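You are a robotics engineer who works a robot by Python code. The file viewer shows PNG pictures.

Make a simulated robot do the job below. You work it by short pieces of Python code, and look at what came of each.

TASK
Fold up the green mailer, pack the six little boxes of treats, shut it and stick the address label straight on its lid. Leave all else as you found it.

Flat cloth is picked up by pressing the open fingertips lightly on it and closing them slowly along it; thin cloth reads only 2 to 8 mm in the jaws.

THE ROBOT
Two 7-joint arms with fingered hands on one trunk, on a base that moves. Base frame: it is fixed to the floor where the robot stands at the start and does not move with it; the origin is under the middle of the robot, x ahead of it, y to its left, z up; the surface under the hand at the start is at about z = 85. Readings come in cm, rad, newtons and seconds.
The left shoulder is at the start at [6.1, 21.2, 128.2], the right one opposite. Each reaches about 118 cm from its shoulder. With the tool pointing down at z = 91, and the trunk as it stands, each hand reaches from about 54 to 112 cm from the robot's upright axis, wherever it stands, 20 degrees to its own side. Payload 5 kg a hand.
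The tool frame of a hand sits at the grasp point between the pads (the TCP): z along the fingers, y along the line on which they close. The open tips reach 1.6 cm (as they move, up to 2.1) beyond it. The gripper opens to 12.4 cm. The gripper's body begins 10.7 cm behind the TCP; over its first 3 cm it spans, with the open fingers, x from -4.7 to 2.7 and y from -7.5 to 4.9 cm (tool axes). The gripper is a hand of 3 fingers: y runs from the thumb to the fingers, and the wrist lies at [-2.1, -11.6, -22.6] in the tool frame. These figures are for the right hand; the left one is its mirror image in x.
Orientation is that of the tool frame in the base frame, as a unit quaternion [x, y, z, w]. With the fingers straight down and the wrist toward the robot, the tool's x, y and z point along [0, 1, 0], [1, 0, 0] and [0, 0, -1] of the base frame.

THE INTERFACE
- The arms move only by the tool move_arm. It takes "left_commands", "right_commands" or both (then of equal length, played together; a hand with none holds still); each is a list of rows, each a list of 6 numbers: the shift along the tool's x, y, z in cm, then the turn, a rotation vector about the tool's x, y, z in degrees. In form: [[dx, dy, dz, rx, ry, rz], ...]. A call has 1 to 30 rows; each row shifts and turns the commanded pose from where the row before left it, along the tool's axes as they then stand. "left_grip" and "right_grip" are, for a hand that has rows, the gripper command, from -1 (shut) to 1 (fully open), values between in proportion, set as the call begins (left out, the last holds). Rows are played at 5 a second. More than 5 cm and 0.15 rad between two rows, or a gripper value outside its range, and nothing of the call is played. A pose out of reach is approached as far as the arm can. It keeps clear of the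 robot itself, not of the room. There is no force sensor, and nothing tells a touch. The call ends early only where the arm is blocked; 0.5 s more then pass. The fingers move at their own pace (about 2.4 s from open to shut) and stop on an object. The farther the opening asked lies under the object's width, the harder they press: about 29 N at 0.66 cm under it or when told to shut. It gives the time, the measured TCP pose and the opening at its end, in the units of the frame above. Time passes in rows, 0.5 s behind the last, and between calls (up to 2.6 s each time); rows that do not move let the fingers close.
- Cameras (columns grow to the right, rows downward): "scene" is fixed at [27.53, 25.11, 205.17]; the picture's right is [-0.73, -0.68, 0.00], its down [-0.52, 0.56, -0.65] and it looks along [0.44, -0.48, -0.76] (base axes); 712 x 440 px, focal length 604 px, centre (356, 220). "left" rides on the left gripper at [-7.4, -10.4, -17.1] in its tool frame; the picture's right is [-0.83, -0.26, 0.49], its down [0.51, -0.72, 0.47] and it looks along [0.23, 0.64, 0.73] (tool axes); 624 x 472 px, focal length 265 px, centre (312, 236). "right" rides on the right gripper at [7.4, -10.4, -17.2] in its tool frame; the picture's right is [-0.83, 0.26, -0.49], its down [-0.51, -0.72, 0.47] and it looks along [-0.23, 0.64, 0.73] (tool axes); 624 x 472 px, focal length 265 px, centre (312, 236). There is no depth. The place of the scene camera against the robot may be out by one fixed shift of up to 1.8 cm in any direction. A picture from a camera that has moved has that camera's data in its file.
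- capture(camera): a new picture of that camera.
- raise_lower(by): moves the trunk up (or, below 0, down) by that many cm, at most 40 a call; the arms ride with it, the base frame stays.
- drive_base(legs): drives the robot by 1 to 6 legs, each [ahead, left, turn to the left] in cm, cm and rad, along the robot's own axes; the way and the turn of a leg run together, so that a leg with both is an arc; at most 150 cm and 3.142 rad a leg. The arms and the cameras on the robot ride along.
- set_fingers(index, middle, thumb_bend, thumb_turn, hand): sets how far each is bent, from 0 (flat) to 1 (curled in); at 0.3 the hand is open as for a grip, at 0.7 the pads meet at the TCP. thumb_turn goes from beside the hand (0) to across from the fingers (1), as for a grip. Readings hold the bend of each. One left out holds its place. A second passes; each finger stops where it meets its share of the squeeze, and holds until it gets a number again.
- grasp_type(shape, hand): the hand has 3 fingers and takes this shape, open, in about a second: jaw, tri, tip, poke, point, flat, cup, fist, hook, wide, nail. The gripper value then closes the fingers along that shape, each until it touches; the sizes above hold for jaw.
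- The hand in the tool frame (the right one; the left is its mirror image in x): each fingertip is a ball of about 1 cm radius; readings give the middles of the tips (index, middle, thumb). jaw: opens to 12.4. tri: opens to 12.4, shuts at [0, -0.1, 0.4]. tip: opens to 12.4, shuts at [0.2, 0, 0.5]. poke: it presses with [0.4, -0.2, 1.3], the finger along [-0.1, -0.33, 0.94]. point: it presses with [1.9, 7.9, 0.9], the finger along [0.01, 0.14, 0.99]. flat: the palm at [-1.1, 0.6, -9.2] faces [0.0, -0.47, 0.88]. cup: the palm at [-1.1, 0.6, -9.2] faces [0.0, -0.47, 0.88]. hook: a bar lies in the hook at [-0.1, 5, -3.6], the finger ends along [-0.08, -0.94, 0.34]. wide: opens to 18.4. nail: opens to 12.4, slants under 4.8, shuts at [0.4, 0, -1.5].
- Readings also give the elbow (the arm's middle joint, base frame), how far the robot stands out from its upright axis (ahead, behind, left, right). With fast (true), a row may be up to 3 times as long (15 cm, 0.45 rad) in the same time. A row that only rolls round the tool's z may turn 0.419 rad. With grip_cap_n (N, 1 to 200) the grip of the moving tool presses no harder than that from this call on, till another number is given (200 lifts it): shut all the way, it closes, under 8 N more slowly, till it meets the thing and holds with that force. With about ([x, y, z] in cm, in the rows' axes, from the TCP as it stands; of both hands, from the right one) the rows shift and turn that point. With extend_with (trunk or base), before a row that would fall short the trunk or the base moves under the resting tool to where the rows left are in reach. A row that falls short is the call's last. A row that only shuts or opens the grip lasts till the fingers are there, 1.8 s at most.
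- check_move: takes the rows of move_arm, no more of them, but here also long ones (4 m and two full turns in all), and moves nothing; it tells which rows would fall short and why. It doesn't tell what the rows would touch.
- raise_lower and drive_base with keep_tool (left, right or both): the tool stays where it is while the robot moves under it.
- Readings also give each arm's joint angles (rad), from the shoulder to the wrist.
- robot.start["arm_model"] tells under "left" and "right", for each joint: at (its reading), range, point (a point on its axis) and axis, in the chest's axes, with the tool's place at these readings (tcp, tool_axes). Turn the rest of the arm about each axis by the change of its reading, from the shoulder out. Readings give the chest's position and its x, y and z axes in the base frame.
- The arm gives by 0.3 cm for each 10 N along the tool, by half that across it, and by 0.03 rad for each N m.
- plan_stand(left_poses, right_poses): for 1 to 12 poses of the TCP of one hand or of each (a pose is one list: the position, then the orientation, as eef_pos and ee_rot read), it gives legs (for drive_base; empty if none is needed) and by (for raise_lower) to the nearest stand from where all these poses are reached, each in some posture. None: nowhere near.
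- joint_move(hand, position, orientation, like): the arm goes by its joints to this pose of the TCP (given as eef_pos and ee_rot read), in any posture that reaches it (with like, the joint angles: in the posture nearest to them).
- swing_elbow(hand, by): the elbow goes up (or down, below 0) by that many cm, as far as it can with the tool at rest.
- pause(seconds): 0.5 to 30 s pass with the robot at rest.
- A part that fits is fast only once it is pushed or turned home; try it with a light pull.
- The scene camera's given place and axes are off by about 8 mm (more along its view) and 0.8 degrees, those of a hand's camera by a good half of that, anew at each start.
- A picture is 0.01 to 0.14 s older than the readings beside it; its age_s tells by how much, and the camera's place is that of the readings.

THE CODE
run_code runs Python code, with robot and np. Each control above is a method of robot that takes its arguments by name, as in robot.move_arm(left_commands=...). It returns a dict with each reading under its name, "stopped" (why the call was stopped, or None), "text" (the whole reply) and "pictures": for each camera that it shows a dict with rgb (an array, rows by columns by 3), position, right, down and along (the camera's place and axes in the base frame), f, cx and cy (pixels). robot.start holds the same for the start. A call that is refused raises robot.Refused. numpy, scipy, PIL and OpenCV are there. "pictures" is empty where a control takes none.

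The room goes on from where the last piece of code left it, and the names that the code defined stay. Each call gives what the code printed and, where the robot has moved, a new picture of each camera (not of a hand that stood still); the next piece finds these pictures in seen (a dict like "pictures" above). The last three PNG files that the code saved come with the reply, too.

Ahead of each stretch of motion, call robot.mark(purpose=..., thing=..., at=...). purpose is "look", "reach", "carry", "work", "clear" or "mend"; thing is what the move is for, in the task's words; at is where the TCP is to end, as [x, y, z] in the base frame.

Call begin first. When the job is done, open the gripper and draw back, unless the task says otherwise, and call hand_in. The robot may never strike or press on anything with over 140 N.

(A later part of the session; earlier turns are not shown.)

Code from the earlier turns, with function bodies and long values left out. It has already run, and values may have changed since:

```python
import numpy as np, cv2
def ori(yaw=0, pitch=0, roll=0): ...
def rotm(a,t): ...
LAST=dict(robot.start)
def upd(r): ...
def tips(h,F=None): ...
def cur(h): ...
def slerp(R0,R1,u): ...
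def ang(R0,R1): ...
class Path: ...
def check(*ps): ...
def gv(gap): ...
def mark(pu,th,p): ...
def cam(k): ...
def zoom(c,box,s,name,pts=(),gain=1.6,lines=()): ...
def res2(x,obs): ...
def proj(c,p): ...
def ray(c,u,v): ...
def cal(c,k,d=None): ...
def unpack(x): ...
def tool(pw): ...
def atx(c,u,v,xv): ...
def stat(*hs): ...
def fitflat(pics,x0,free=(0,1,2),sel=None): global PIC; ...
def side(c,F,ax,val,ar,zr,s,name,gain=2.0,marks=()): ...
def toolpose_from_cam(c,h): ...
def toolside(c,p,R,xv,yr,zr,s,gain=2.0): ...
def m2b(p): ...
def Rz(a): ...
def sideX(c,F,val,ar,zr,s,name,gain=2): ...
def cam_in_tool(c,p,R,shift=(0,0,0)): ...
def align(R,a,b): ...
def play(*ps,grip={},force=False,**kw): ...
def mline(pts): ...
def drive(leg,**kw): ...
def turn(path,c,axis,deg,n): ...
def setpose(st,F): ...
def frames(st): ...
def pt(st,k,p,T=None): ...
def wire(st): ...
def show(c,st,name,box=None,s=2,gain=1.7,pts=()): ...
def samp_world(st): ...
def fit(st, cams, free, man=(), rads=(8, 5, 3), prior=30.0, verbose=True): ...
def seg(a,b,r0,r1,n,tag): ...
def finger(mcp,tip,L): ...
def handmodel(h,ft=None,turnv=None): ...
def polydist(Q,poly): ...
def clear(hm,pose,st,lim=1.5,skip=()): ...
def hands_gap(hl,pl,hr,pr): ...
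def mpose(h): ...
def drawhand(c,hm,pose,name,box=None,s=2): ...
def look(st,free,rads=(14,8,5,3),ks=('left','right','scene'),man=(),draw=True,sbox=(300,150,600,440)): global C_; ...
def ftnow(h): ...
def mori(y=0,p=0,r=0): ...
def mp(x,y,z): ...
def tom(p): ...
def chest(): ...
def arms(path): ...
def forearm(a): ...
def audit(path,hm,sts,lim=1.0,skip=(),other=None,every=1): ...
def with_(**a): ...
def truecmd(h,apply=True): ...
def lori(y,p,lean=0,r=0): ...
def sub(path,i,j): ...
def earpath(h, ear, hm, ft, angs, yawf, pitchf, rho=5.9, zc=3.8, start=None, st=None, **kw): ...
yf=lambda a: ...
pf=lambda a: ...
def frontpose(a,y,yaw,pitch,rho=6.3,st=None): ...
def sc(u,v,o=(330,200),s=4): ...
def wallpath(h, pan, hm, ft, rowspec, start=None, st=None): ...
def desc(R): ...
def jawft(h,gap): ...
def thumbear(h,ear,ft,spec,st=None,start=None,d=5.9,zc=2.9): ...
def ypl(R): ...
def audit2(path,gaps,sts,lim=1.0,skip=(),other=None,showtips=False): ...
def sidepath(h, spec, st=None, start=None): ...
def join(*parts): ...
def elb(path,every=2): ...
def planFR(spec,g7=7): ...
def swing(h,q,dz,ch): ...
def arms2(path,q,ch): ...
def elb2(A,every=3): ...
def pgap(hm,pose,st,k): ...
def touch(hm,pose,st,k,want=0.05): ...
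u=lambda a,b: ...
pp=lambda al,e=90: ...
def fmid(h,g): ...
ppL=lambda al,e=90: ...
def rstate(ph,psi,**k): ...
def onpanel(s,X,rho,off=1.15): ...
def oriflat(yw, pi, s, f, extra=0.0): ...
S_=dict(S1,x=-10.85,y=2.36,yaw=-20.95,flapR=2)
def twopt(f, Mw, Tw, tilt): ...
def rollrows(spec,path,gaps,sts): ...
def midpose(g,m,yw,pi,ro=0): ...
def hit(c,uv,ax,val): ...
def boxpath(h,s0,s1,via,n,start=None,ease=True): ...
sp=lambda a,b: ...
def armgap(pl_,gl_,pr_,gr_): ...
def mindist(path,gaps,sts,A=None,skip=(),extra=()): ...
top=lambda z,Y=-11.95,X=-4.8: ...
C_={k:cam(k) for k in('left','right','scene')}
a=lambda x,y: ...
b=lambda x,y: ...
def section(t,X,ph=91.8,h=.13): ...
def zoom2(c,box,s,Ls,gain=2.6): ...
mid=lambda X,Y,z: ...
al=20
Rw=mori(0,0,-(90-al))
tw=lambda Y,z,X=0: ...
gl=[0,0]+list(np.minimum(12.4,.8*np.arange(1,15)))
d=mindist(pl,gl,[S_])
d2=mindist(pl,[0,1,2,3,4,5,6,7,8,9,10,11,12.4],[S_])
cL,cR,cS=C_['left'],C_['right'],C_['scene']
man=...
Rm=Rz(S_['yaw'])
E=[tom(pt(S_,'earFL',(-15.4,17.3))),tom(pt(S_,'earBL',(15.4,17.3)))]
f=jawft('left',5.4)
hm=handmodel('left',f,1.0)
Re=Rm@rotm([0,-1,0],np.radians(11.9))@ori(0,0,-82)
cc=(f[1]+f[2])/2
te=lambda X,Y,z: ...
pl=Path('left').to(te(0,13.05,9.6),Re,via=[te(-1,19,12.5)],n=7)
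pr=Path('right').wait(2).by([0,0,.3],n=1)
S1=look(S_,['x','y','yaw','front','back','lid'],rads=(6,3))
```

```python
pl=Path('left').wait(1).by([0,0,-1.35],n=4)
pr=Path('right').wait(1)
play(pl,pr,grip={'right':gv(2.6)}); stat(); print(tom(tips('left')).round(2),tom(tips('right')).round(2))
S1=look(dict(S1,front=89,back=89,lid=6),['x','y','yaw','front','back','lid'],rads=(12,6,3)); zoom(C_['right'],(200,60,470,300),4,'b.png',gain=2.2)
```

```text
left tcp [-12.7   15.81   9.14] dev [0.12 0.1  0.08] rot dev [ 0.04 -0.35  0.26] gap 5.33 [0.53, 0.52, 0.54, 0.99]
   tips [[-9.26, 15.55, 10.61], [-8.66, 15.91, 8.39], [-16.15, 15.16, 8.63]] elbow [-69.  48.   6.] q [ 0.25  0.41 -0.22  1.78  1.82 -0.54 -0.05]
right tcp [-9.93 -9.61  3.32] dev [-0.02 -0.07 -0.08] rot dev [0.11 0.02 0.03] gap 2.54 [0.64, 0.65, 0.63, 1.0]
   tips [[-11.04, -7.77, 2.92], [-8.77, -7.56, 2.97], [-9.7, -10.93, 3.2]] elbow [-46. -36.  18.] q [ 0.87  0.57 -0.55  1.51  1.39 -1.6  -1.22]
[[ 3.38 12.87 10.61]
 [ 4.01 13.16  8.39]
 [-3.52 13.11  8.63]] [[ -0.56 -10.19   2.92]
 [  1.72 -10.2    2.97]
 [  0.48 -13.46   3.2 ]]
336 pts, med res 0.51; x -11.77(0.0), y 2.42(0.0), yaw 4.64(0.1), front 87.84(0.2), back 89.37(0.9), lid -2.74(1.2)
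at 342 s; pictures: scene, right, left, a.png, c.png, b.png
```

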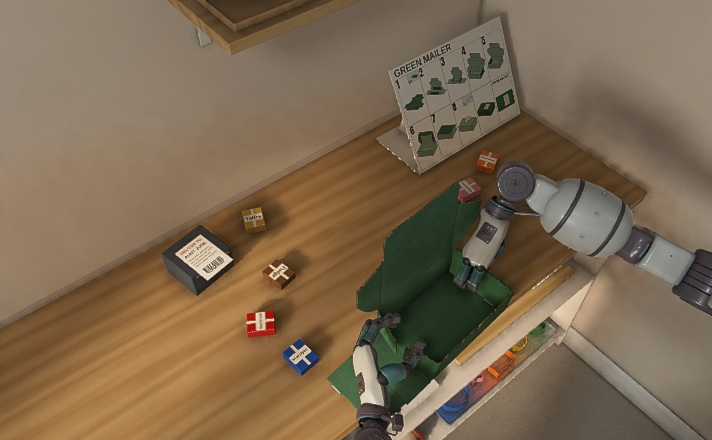

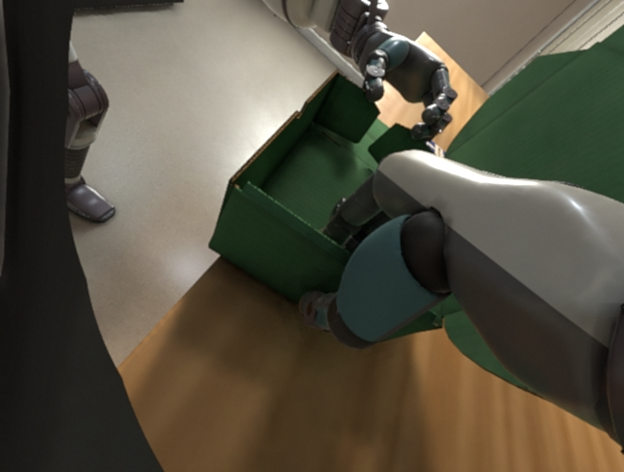

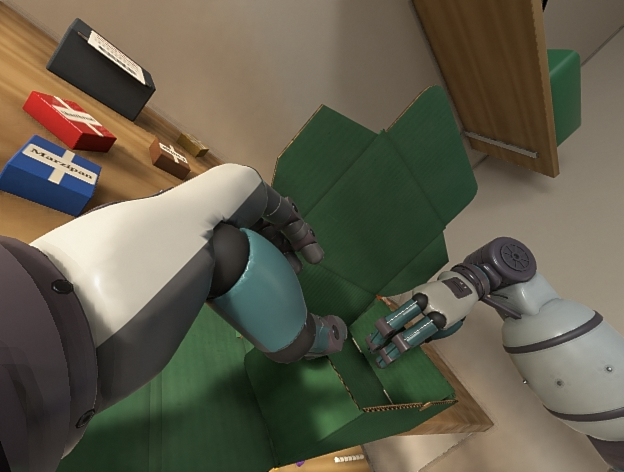

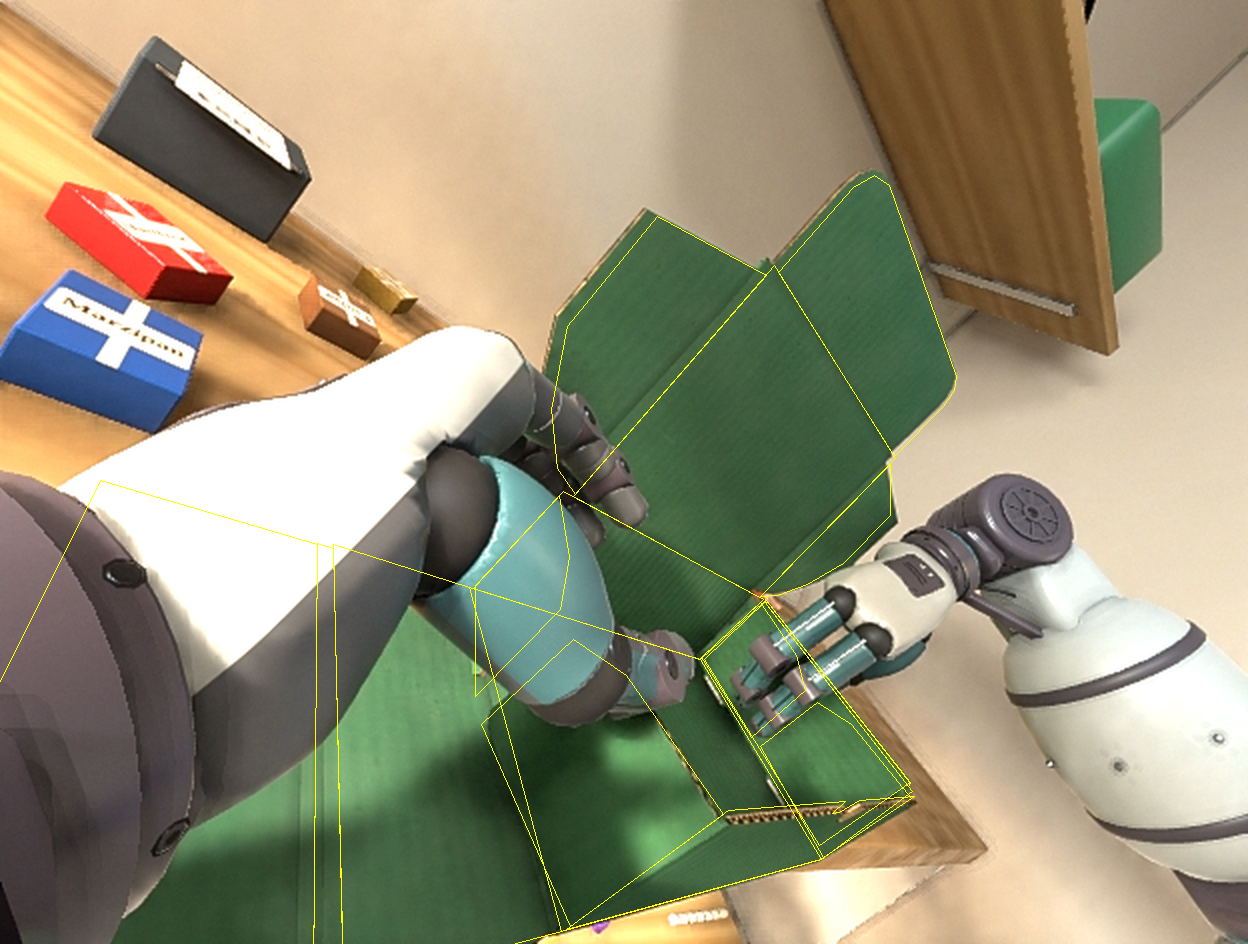

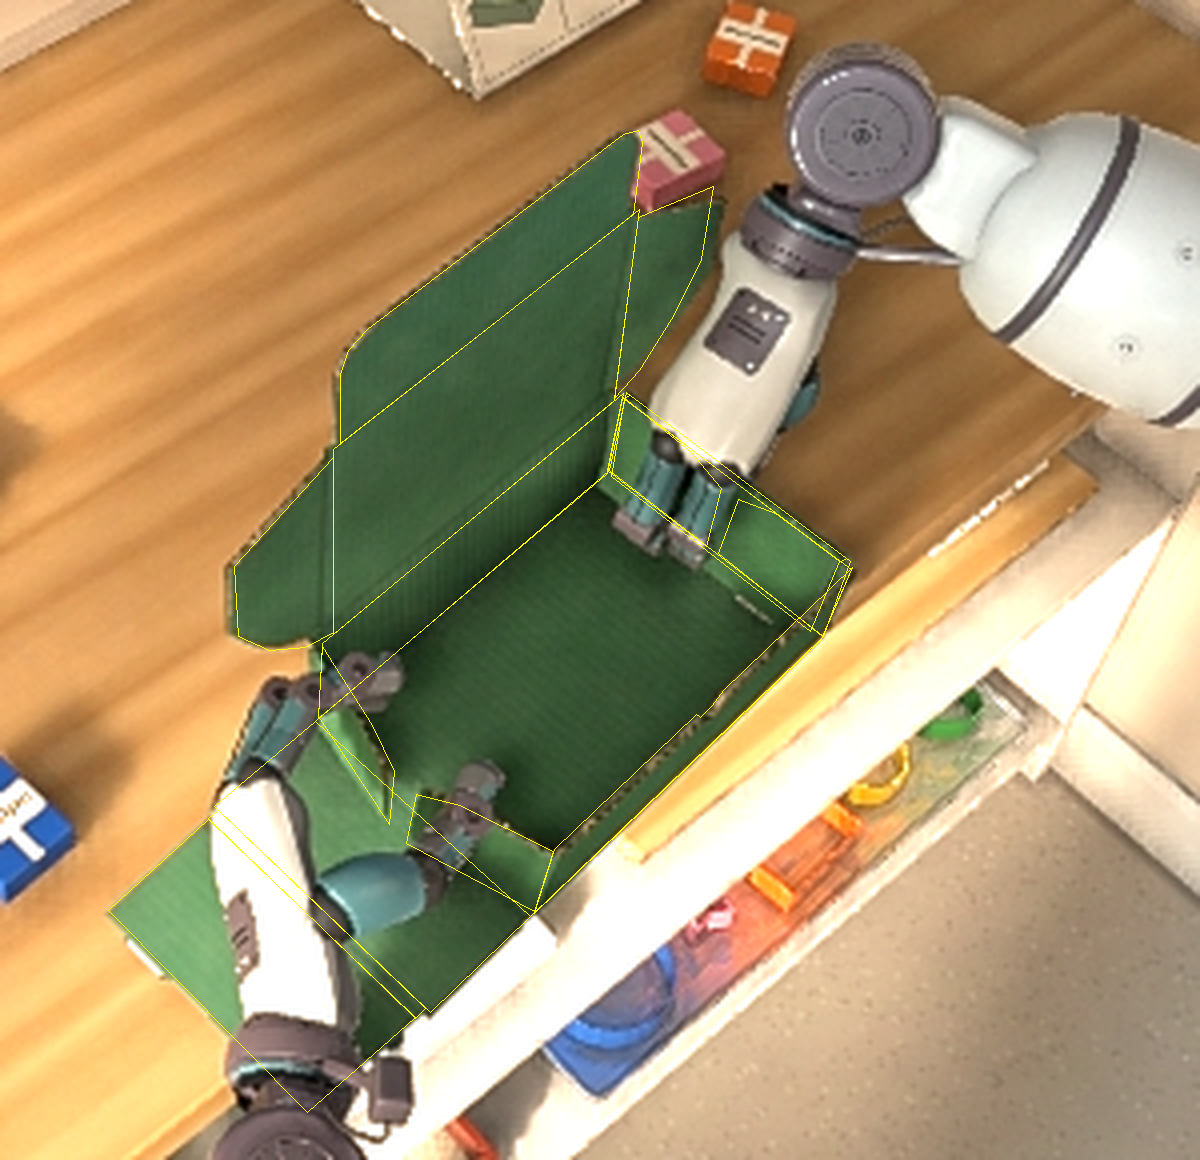

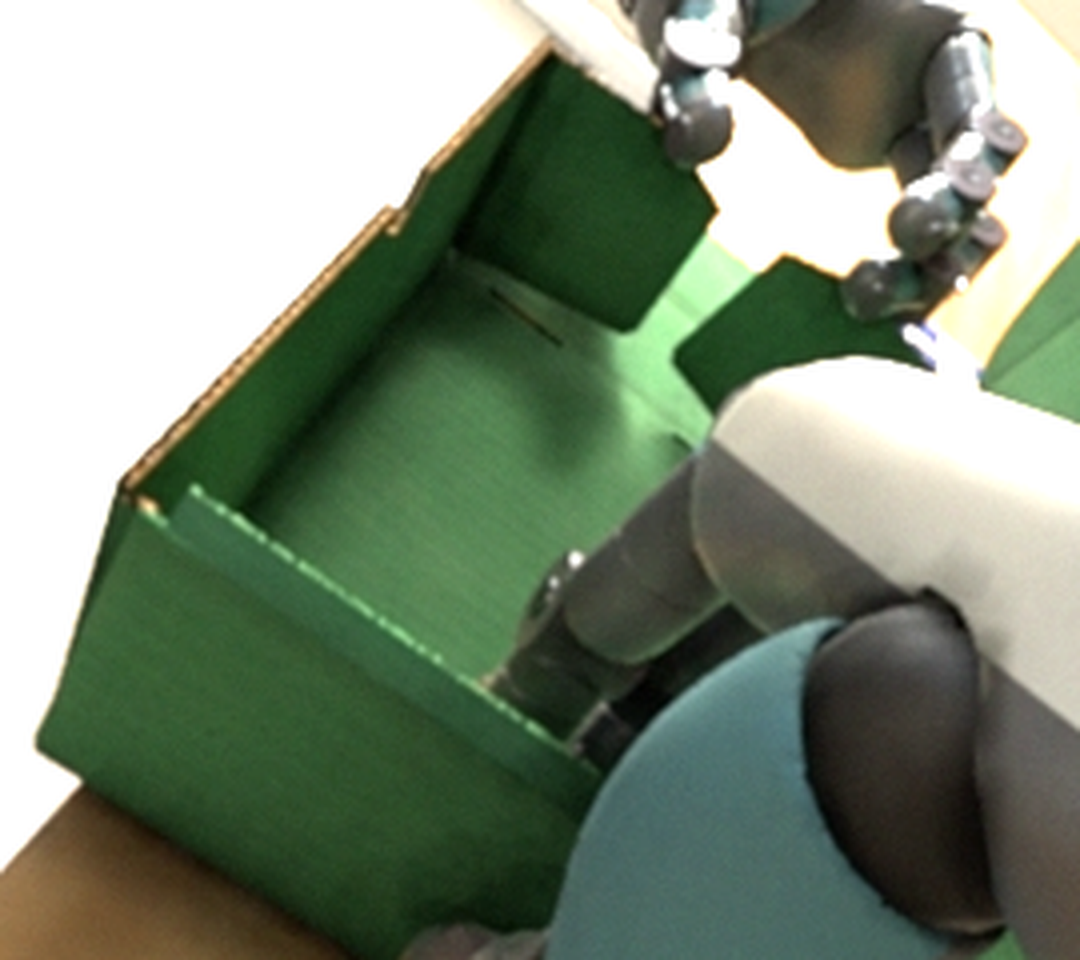

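```python
p,R=cur('left'); c=p+R@cc
pl=Path('left').to(c+[0,0,-.55]+Rm@np.array([-.15,0,0]),Rm@rotm([0,1,0],np.radians(2.5))@Rm.T@R,about=cc,n=3)
play(pl,grip={'left':gv(4.3)}); stat('left'); print(tom(tips('left')).round(2))
S1=look(dict(S1,front=89,back=88,lid=6),['x','y','yaw','front','back','lid'],rads=(12,6,3)); zoom(C_['right'],(200,60,470,360),4,'b.png',gain=2.2)
```

```text
left tcp [-12.79  15.74   8.74] dev [0.14 0.05 0.22] rot dev [-0.22 -1.08  0.07] gap 3.49 [0.64, 0.58, 0.62, 1.0]
   tips [[-10.82, 15.55, 9.82], [-9.66, 15.91, 7.71], [-14.39, 15.56, 8.61]] elbow [-69.  49.   6.] q [ 0.26  0.42 -0.24  1.78  1.81 -0.53 -0.02]
[[ 1.82 13.01  9.82]
 [ 3.01 13.26  7.71]
 [-1.73 13.35  8.61]]
331 pts, med res 0.73; x -11.92(0.0), y 2.34(0.0), yaw 4.54(0.1), front 86.48(0.2), back 92.12(0.8), lid -0.75(1.1)
at 345 s; pictures: scene, left, a.png, c.png, b.png
```

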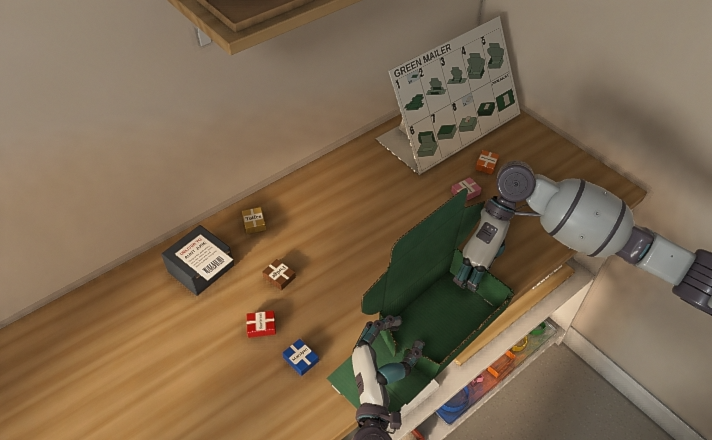

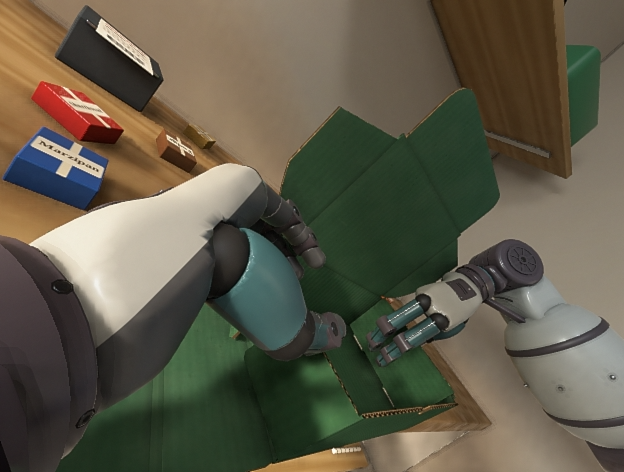

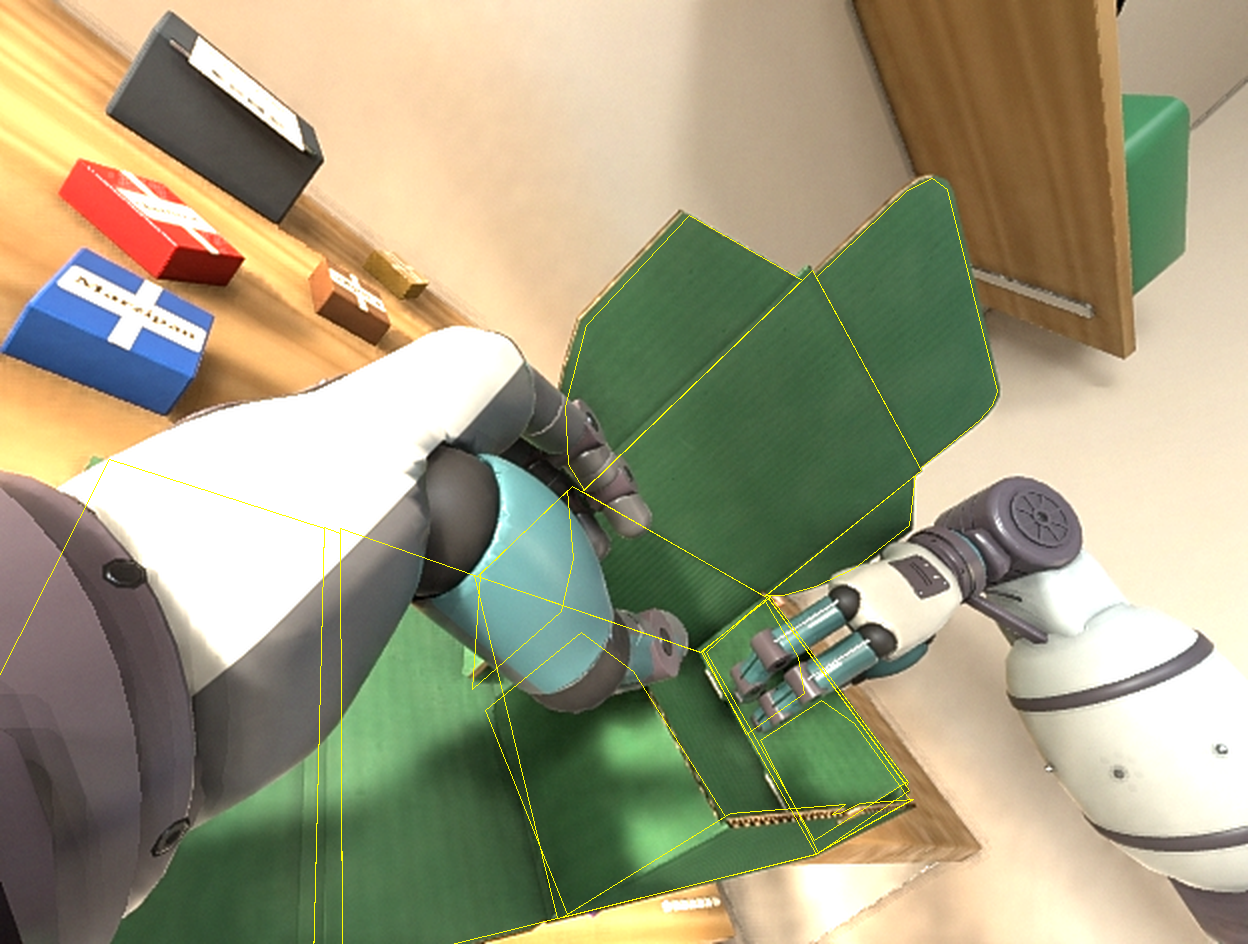

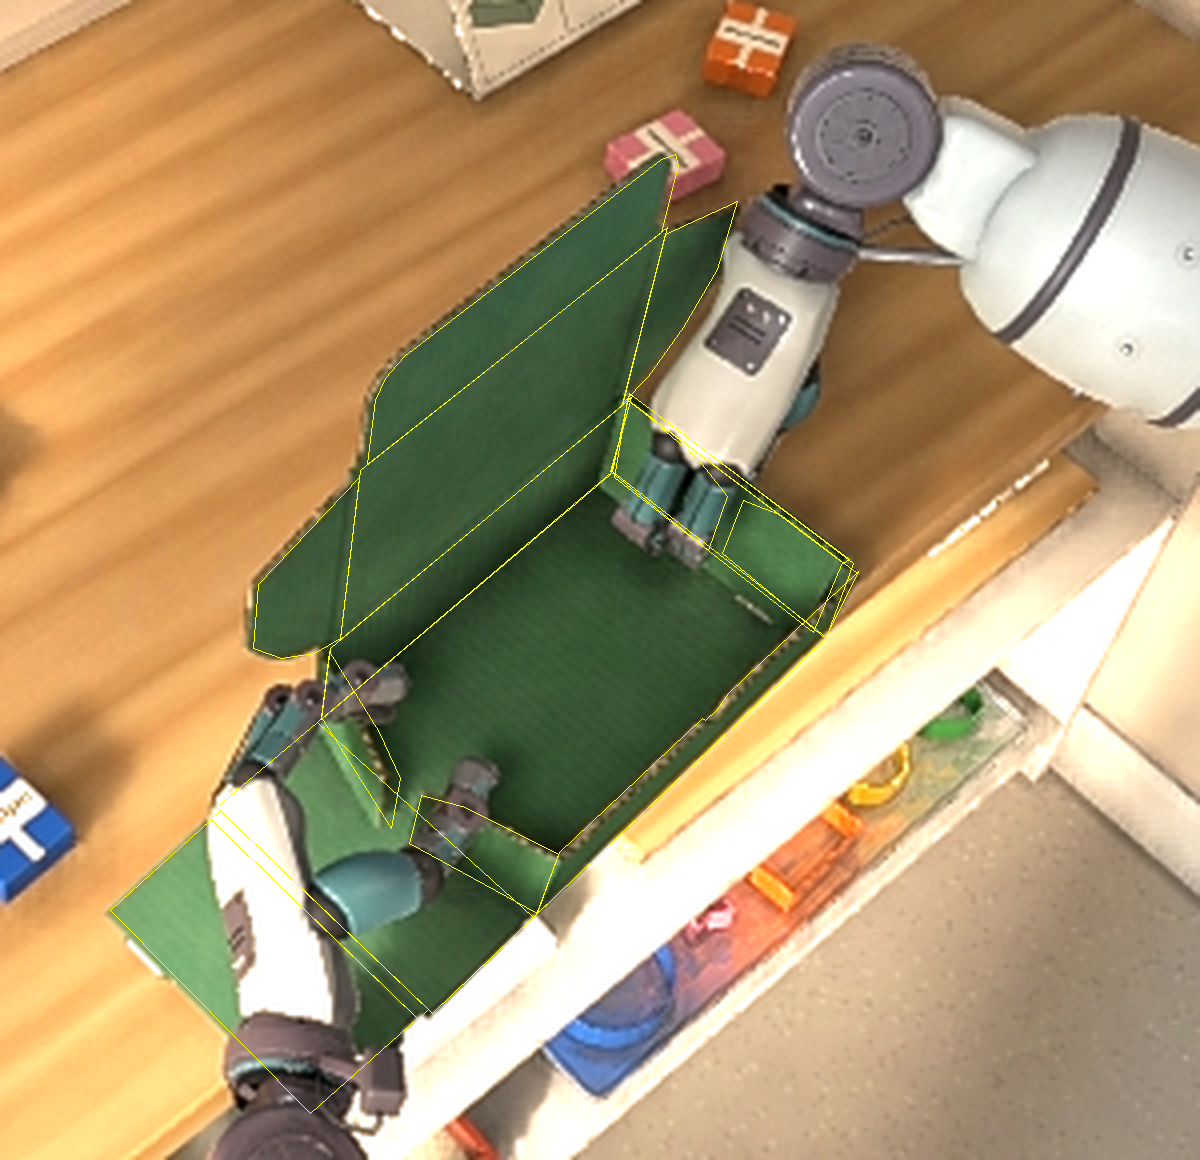

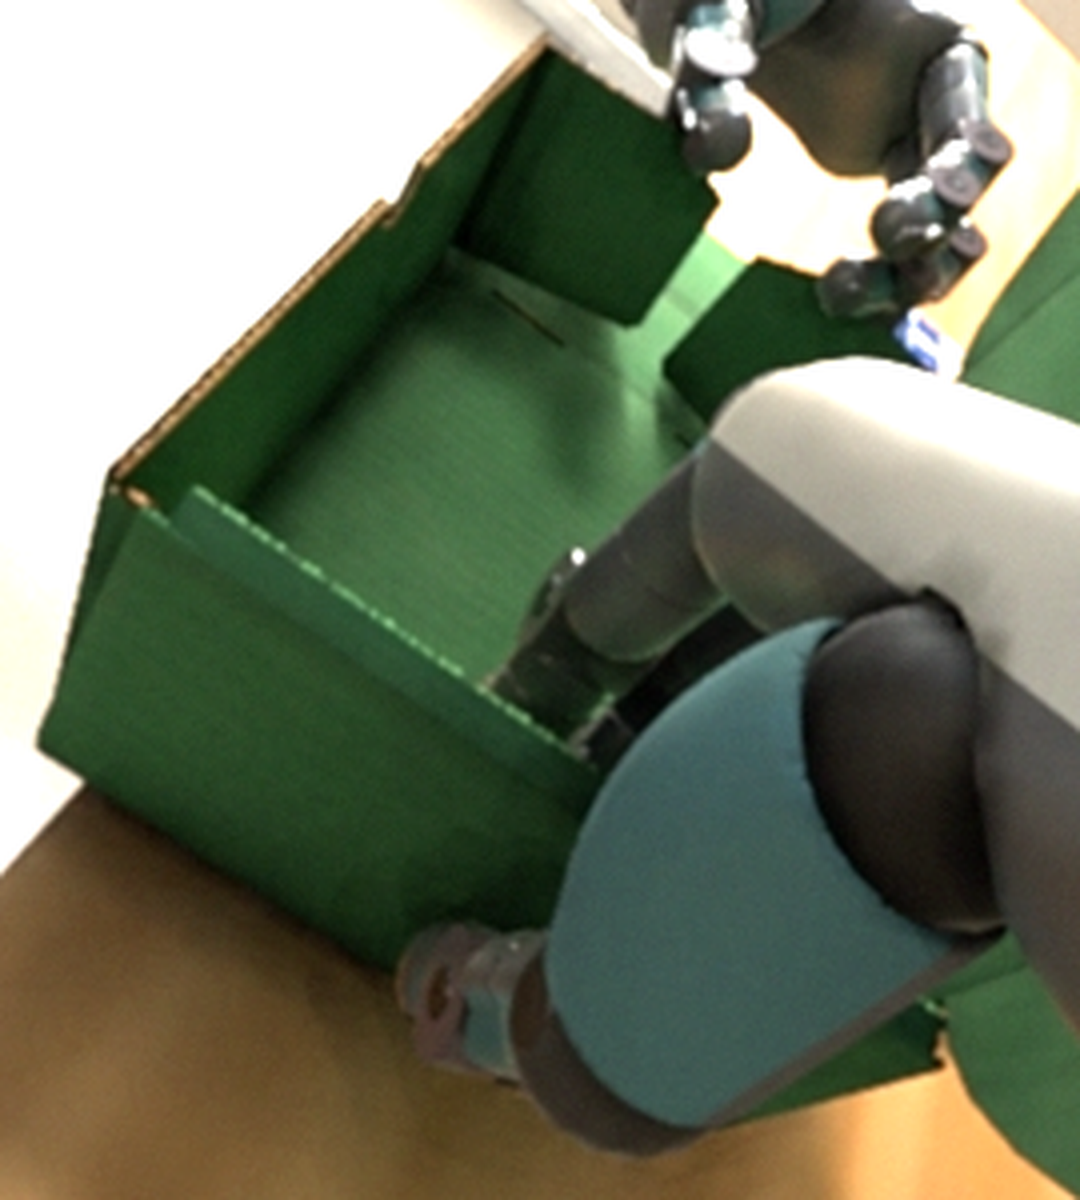

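```python
p,R=cur('left')
pl=Path('left').by(Rm@np.array([-1.15,0,0.25]),n=3)
play(pl,grip={'left':gv(5.8)}); stat('left'); print(tom(tips('left')).round(2))
fm=np.array(LAST['left_fingertips'])[1]; p,R=cur('left')
pl=Path('left').to(p+R@fm+Rm@np.array([.15,0,-.05]),Rm@rotm([0,-1,0],np.radians(7))@Rm.T@R,about=fm,n=3)
play(pl); stat('left'); print(tom(tips('left')).round(2))
S1=look(dict(S1,front=89,back=90,lid=3),['x','y','yaw','front','back','lid'],rads=(12,6,3)); zoom(C_['right'],(200,60,470,360),4,'b.png',gain=2.2)
```

```text
left tcp [-13.87  15.57   8.69] dev [ 0.2  -0.02 -0.08] rot dev [ 0.17 -0.33 -0.07] gap 4.29 [0.67, 0.55, 0.61, 1.0]
   tips [[-12.05, 15.44, 9.8], [-10.25, 15.7, 7.68], [-15.24, 15.54, 8.65]] elbow [-70.  50.   6.] q [ 0.24  0.44 -0.25  1.81  1.78 -0.51  0.02]
[[ 0.59 13.01  9.8 ]
 [ 2.41 13.11  7.68]
 [-2.58 13.4   8.65]]
left tcp [-13.81  15.68   8.78] dev [0.22 0.08 0.51] rot dev [-0.37  0.52  0.06] gap 5.71 [0.51, 0.51, 0.53, 0.98]
   tips [[-10.22, 15.46, 10.49], [-9.49, 15.76, 8.33], [-17.43, 14.84, 8.32]] elbow [-71.  47.   5.] q [ 0.22  0.37 -0.18  1.78  1.87 -0.58 -0.19]
[[ 2.41 12.87 10.49]
 [ 3.17 13.09  8.33]
 [-4.82 12.91  8.32]]
293 pts, med res 0.42; x -12.10(0.0), y 2.51(0.0), yaw 5.69(0.1), front 88.98(0.2), back 90.99(0.8), lid -3.28(1.1)
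at 348 s; pictures: scene, left, a.png, c.png, b.png
```

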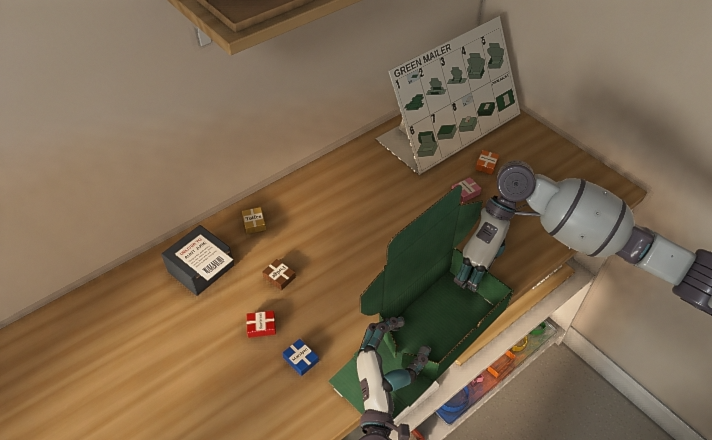

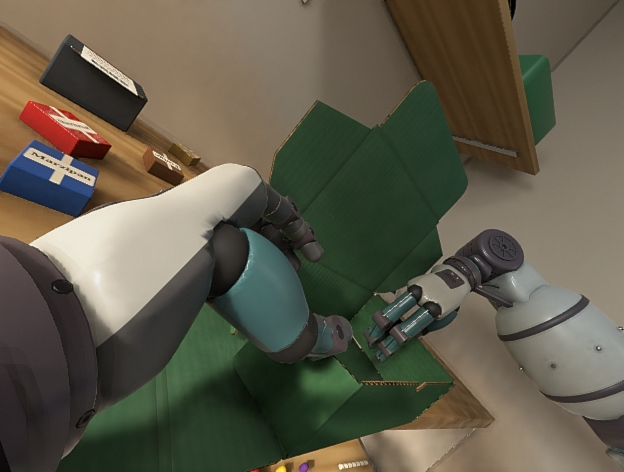

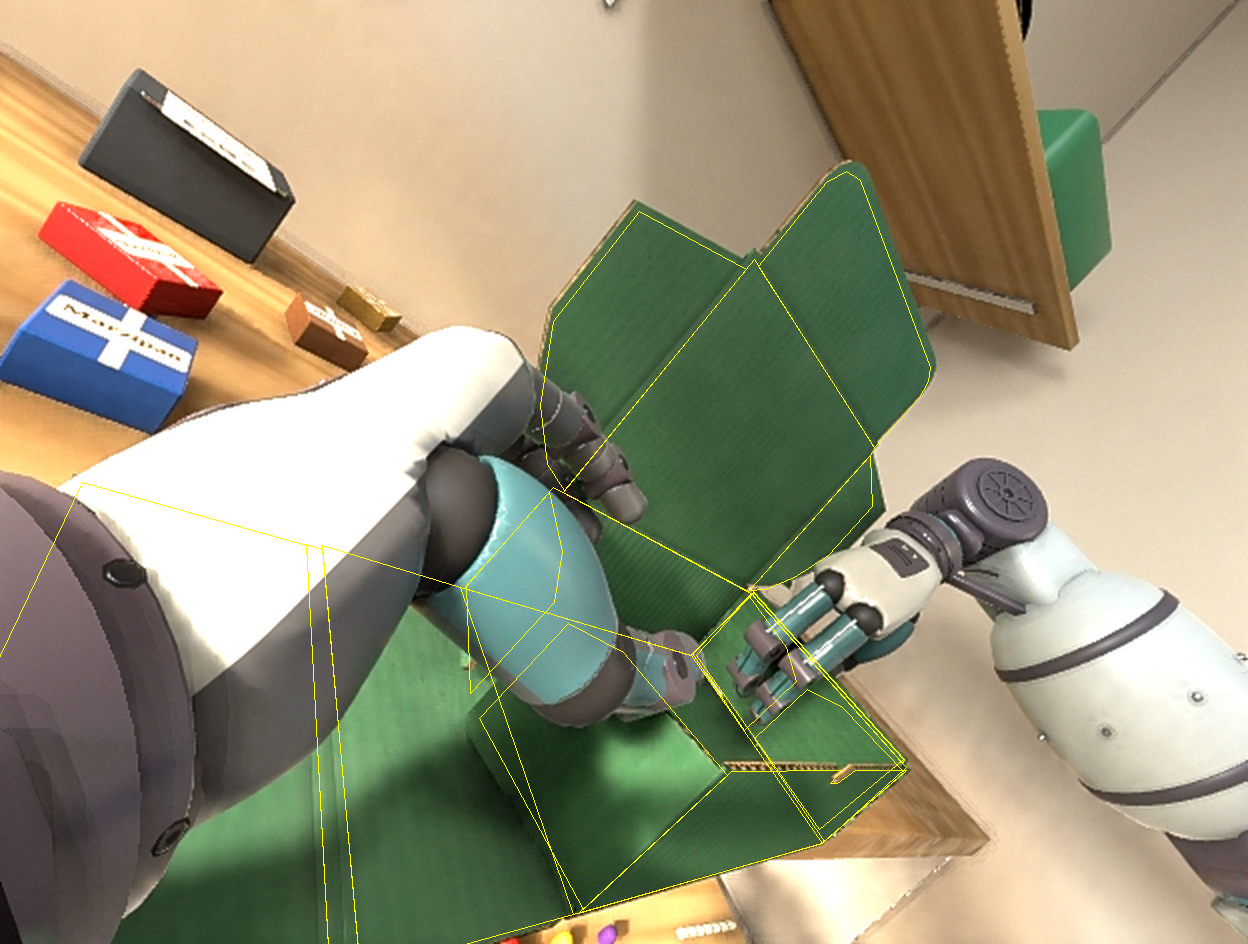

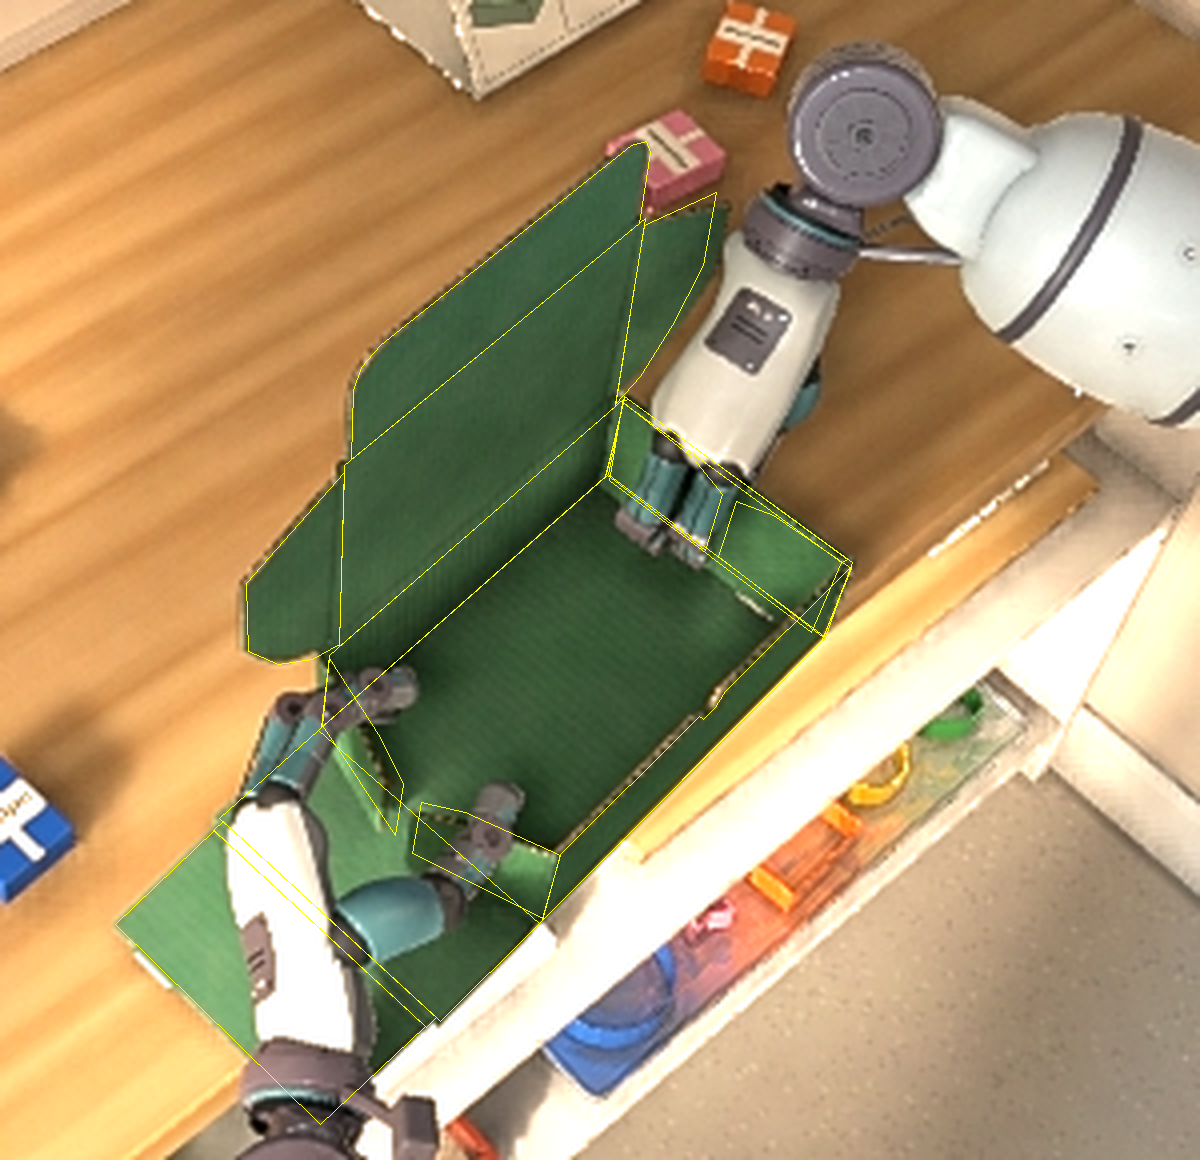

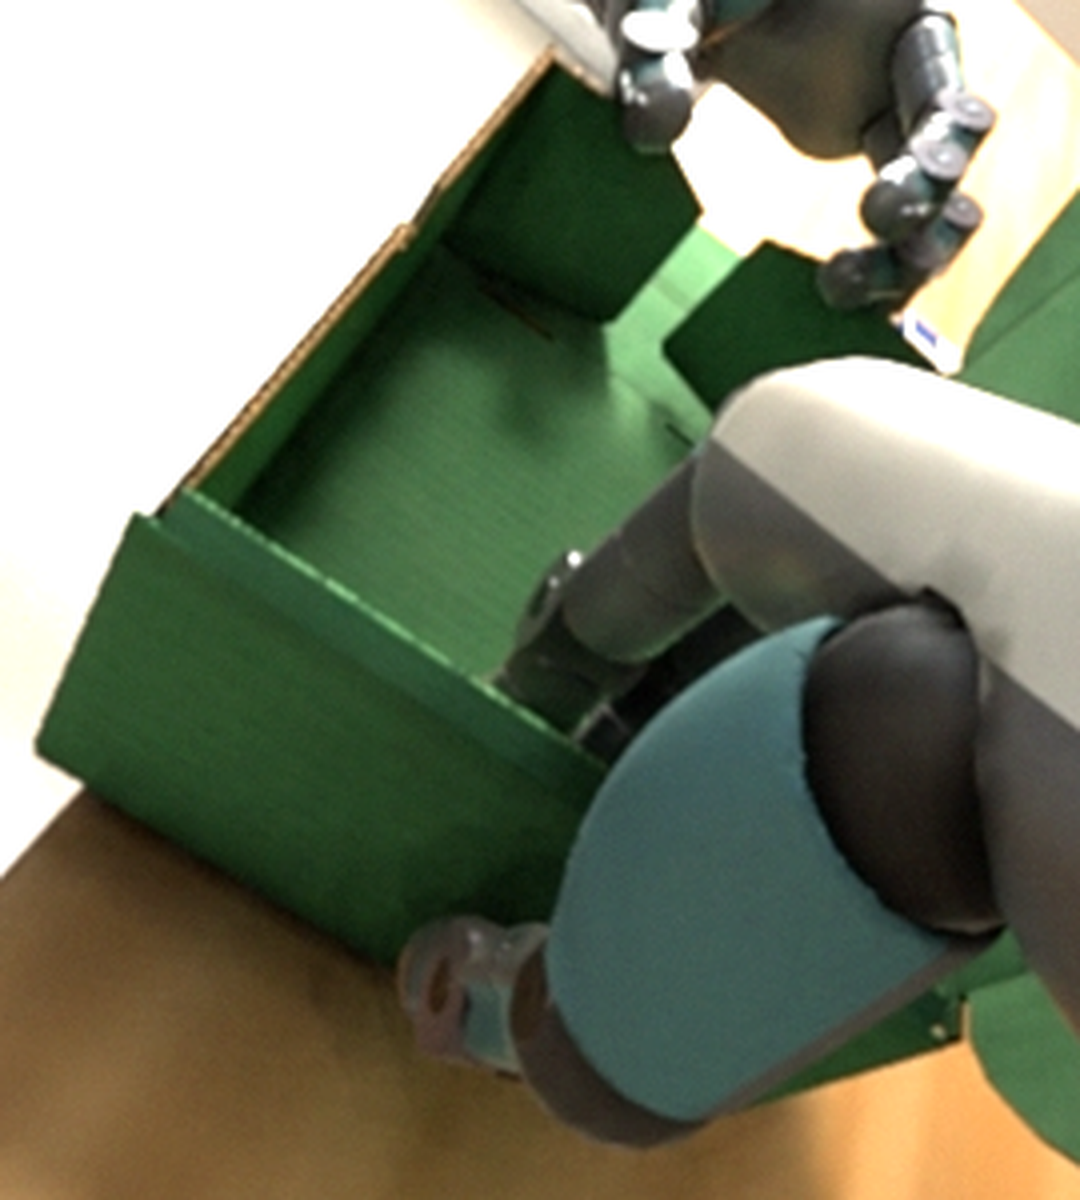

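```python
ft_=np.array(LAST['left_fingertips'])[2]; p,R=cur('left')
pl=Path('left').to(p+R@ft_+[0,0,.05],Rm@rotm([0,1,0],np.radians(4.5))@Rm.T@R,about=ft_,n=2)
play(pl); stat(); print(tom(tips('left')).round(2),tom(tips('right')).round(2))
C_={k:cam(k) for k in('left','right','scene')}; zoom(C_['right'],(200,60,470,360),4,'b.png',gain=2.2)
```

```text
left tcp [-13.77  15.89   8.68] dev [0.23 0.3  0.65] rot dev [-0.55  0.62  0.28] gap 5.71 [0.51, 0.51, 0.52, 1.0]
   tips [[-10.06, 15.71, 10.1], [-9.61, 15.95, 7.87], [-17.58, 15.05, 8.16]] elbow [-70.  49.   6.] q [ 0.24  0.43 -0.23  1.8   1.84 -0.52 -0.05]
right tcp [-10.04  -9.55   3.46] dev [-0.14 -0.02  0.06] rot dev [0.11 0.02 0.15] gap 2.63 [0.65, 0.65, 0.64, 1.0]
   tips [[-11.13, -7.69, 3.15], [-8.74, -7.35, 3.18], [-9.85, -10.87, 3.32]] elbow [-46. -36.  18.] q [ 0.87  0.57 -0.55  1.51  1.39 -1.6  -1.22]
[[ 2.6  13.1  10.1 ]
 [ 3.07 13.3   7.87]
 [-4.95 13.13  8.16]] [[ -0.65 -10.1    3.15]
 [  1.77  -9.99   3.18]
 [  0.34 -13.39   3.32]]
at 349 s; pictures: scene, left, b.png
```

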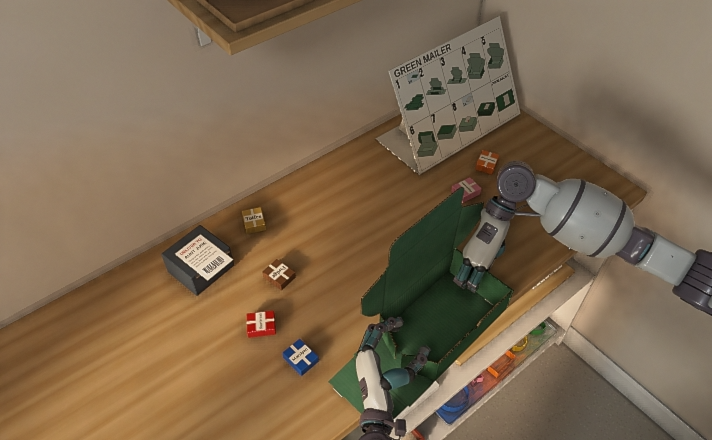

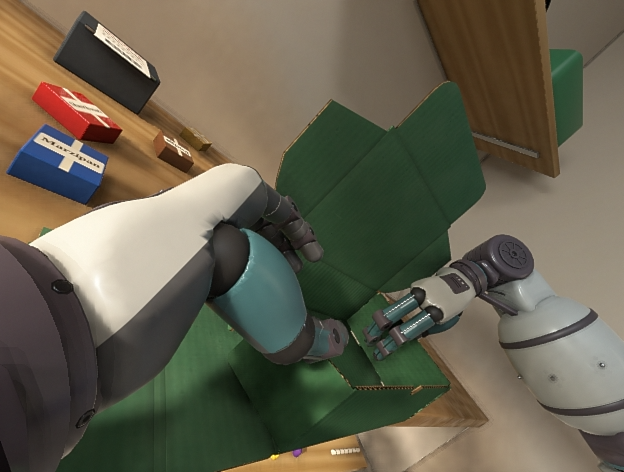

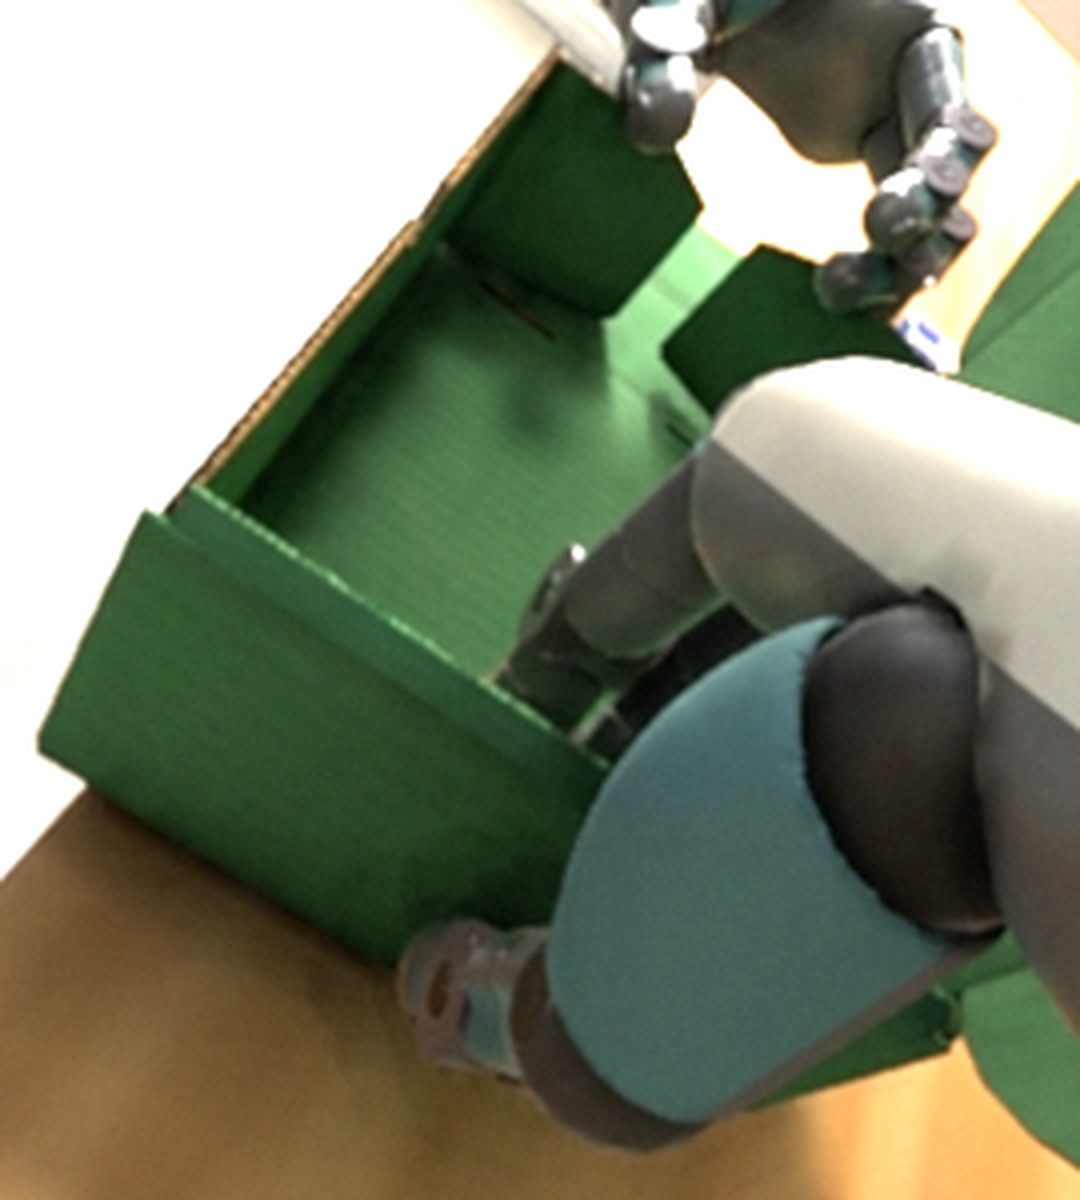

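```python
pr=Path('right').wait(4).by([0,0,-.9],n=3)
mark('mend','right inner wall of the green mailer',pr.P[-1][0])
play(pr,grip={'right':-1},grip_cap_n=200); stat(); print(tom(tips('right')).round(2))
C_={k:cam(k) for k in('left','right','scene')}; zoom(C_['right'],(200,130,470,360),4,'b.png',gain=2.2); zoom(C_['left'],(330,270,470,410),7,'a.png',gain=2.6)
zoom(C_['right'],(415,290,455,335),14,'c.png',gain=2.6)
```

```text
left tcp [-13.9   15.94   8.9 ] dev [0.1  0.34 0.87] rot dev [-0.57  1.26  0.27] gap 5.94 [0.51, 0.51, 0.51, 1.0]
   tips [[-10.17, 15.75, 10.27], [-9.73, 16.06, 8.04], [-17.83, 15.14, 8.21]] elbow [-70.  49.   6.] q [ 0.24  0.44 -0.24  1.8   1.83 -0.51 -0.02]
right tcp [-9.89 -9.78  3.15] dev [ 0.02 -0.25  0.65] rot dev [ 0.26 -0.19  0.03] gap 1.41 [0.68, 0.68, 0.68, 1.0]
   tips [[-10.96, -8.46, 2.86], [-8.52, -8.07, 2.83], [-9.76, -10.65, 3.04]] elbow [-46. -36.  18.] q [ 0.87  0.57 -0.55  1.5   1.39 -1.59 -1.23]
[[ -0.54 -10.88   2.86]
 [  1.92 -10.72   2.83]
 [  0.45 -13.18   3.04]]
at 351 s; pictures: scene, right, b.png, a.png, c.png
```

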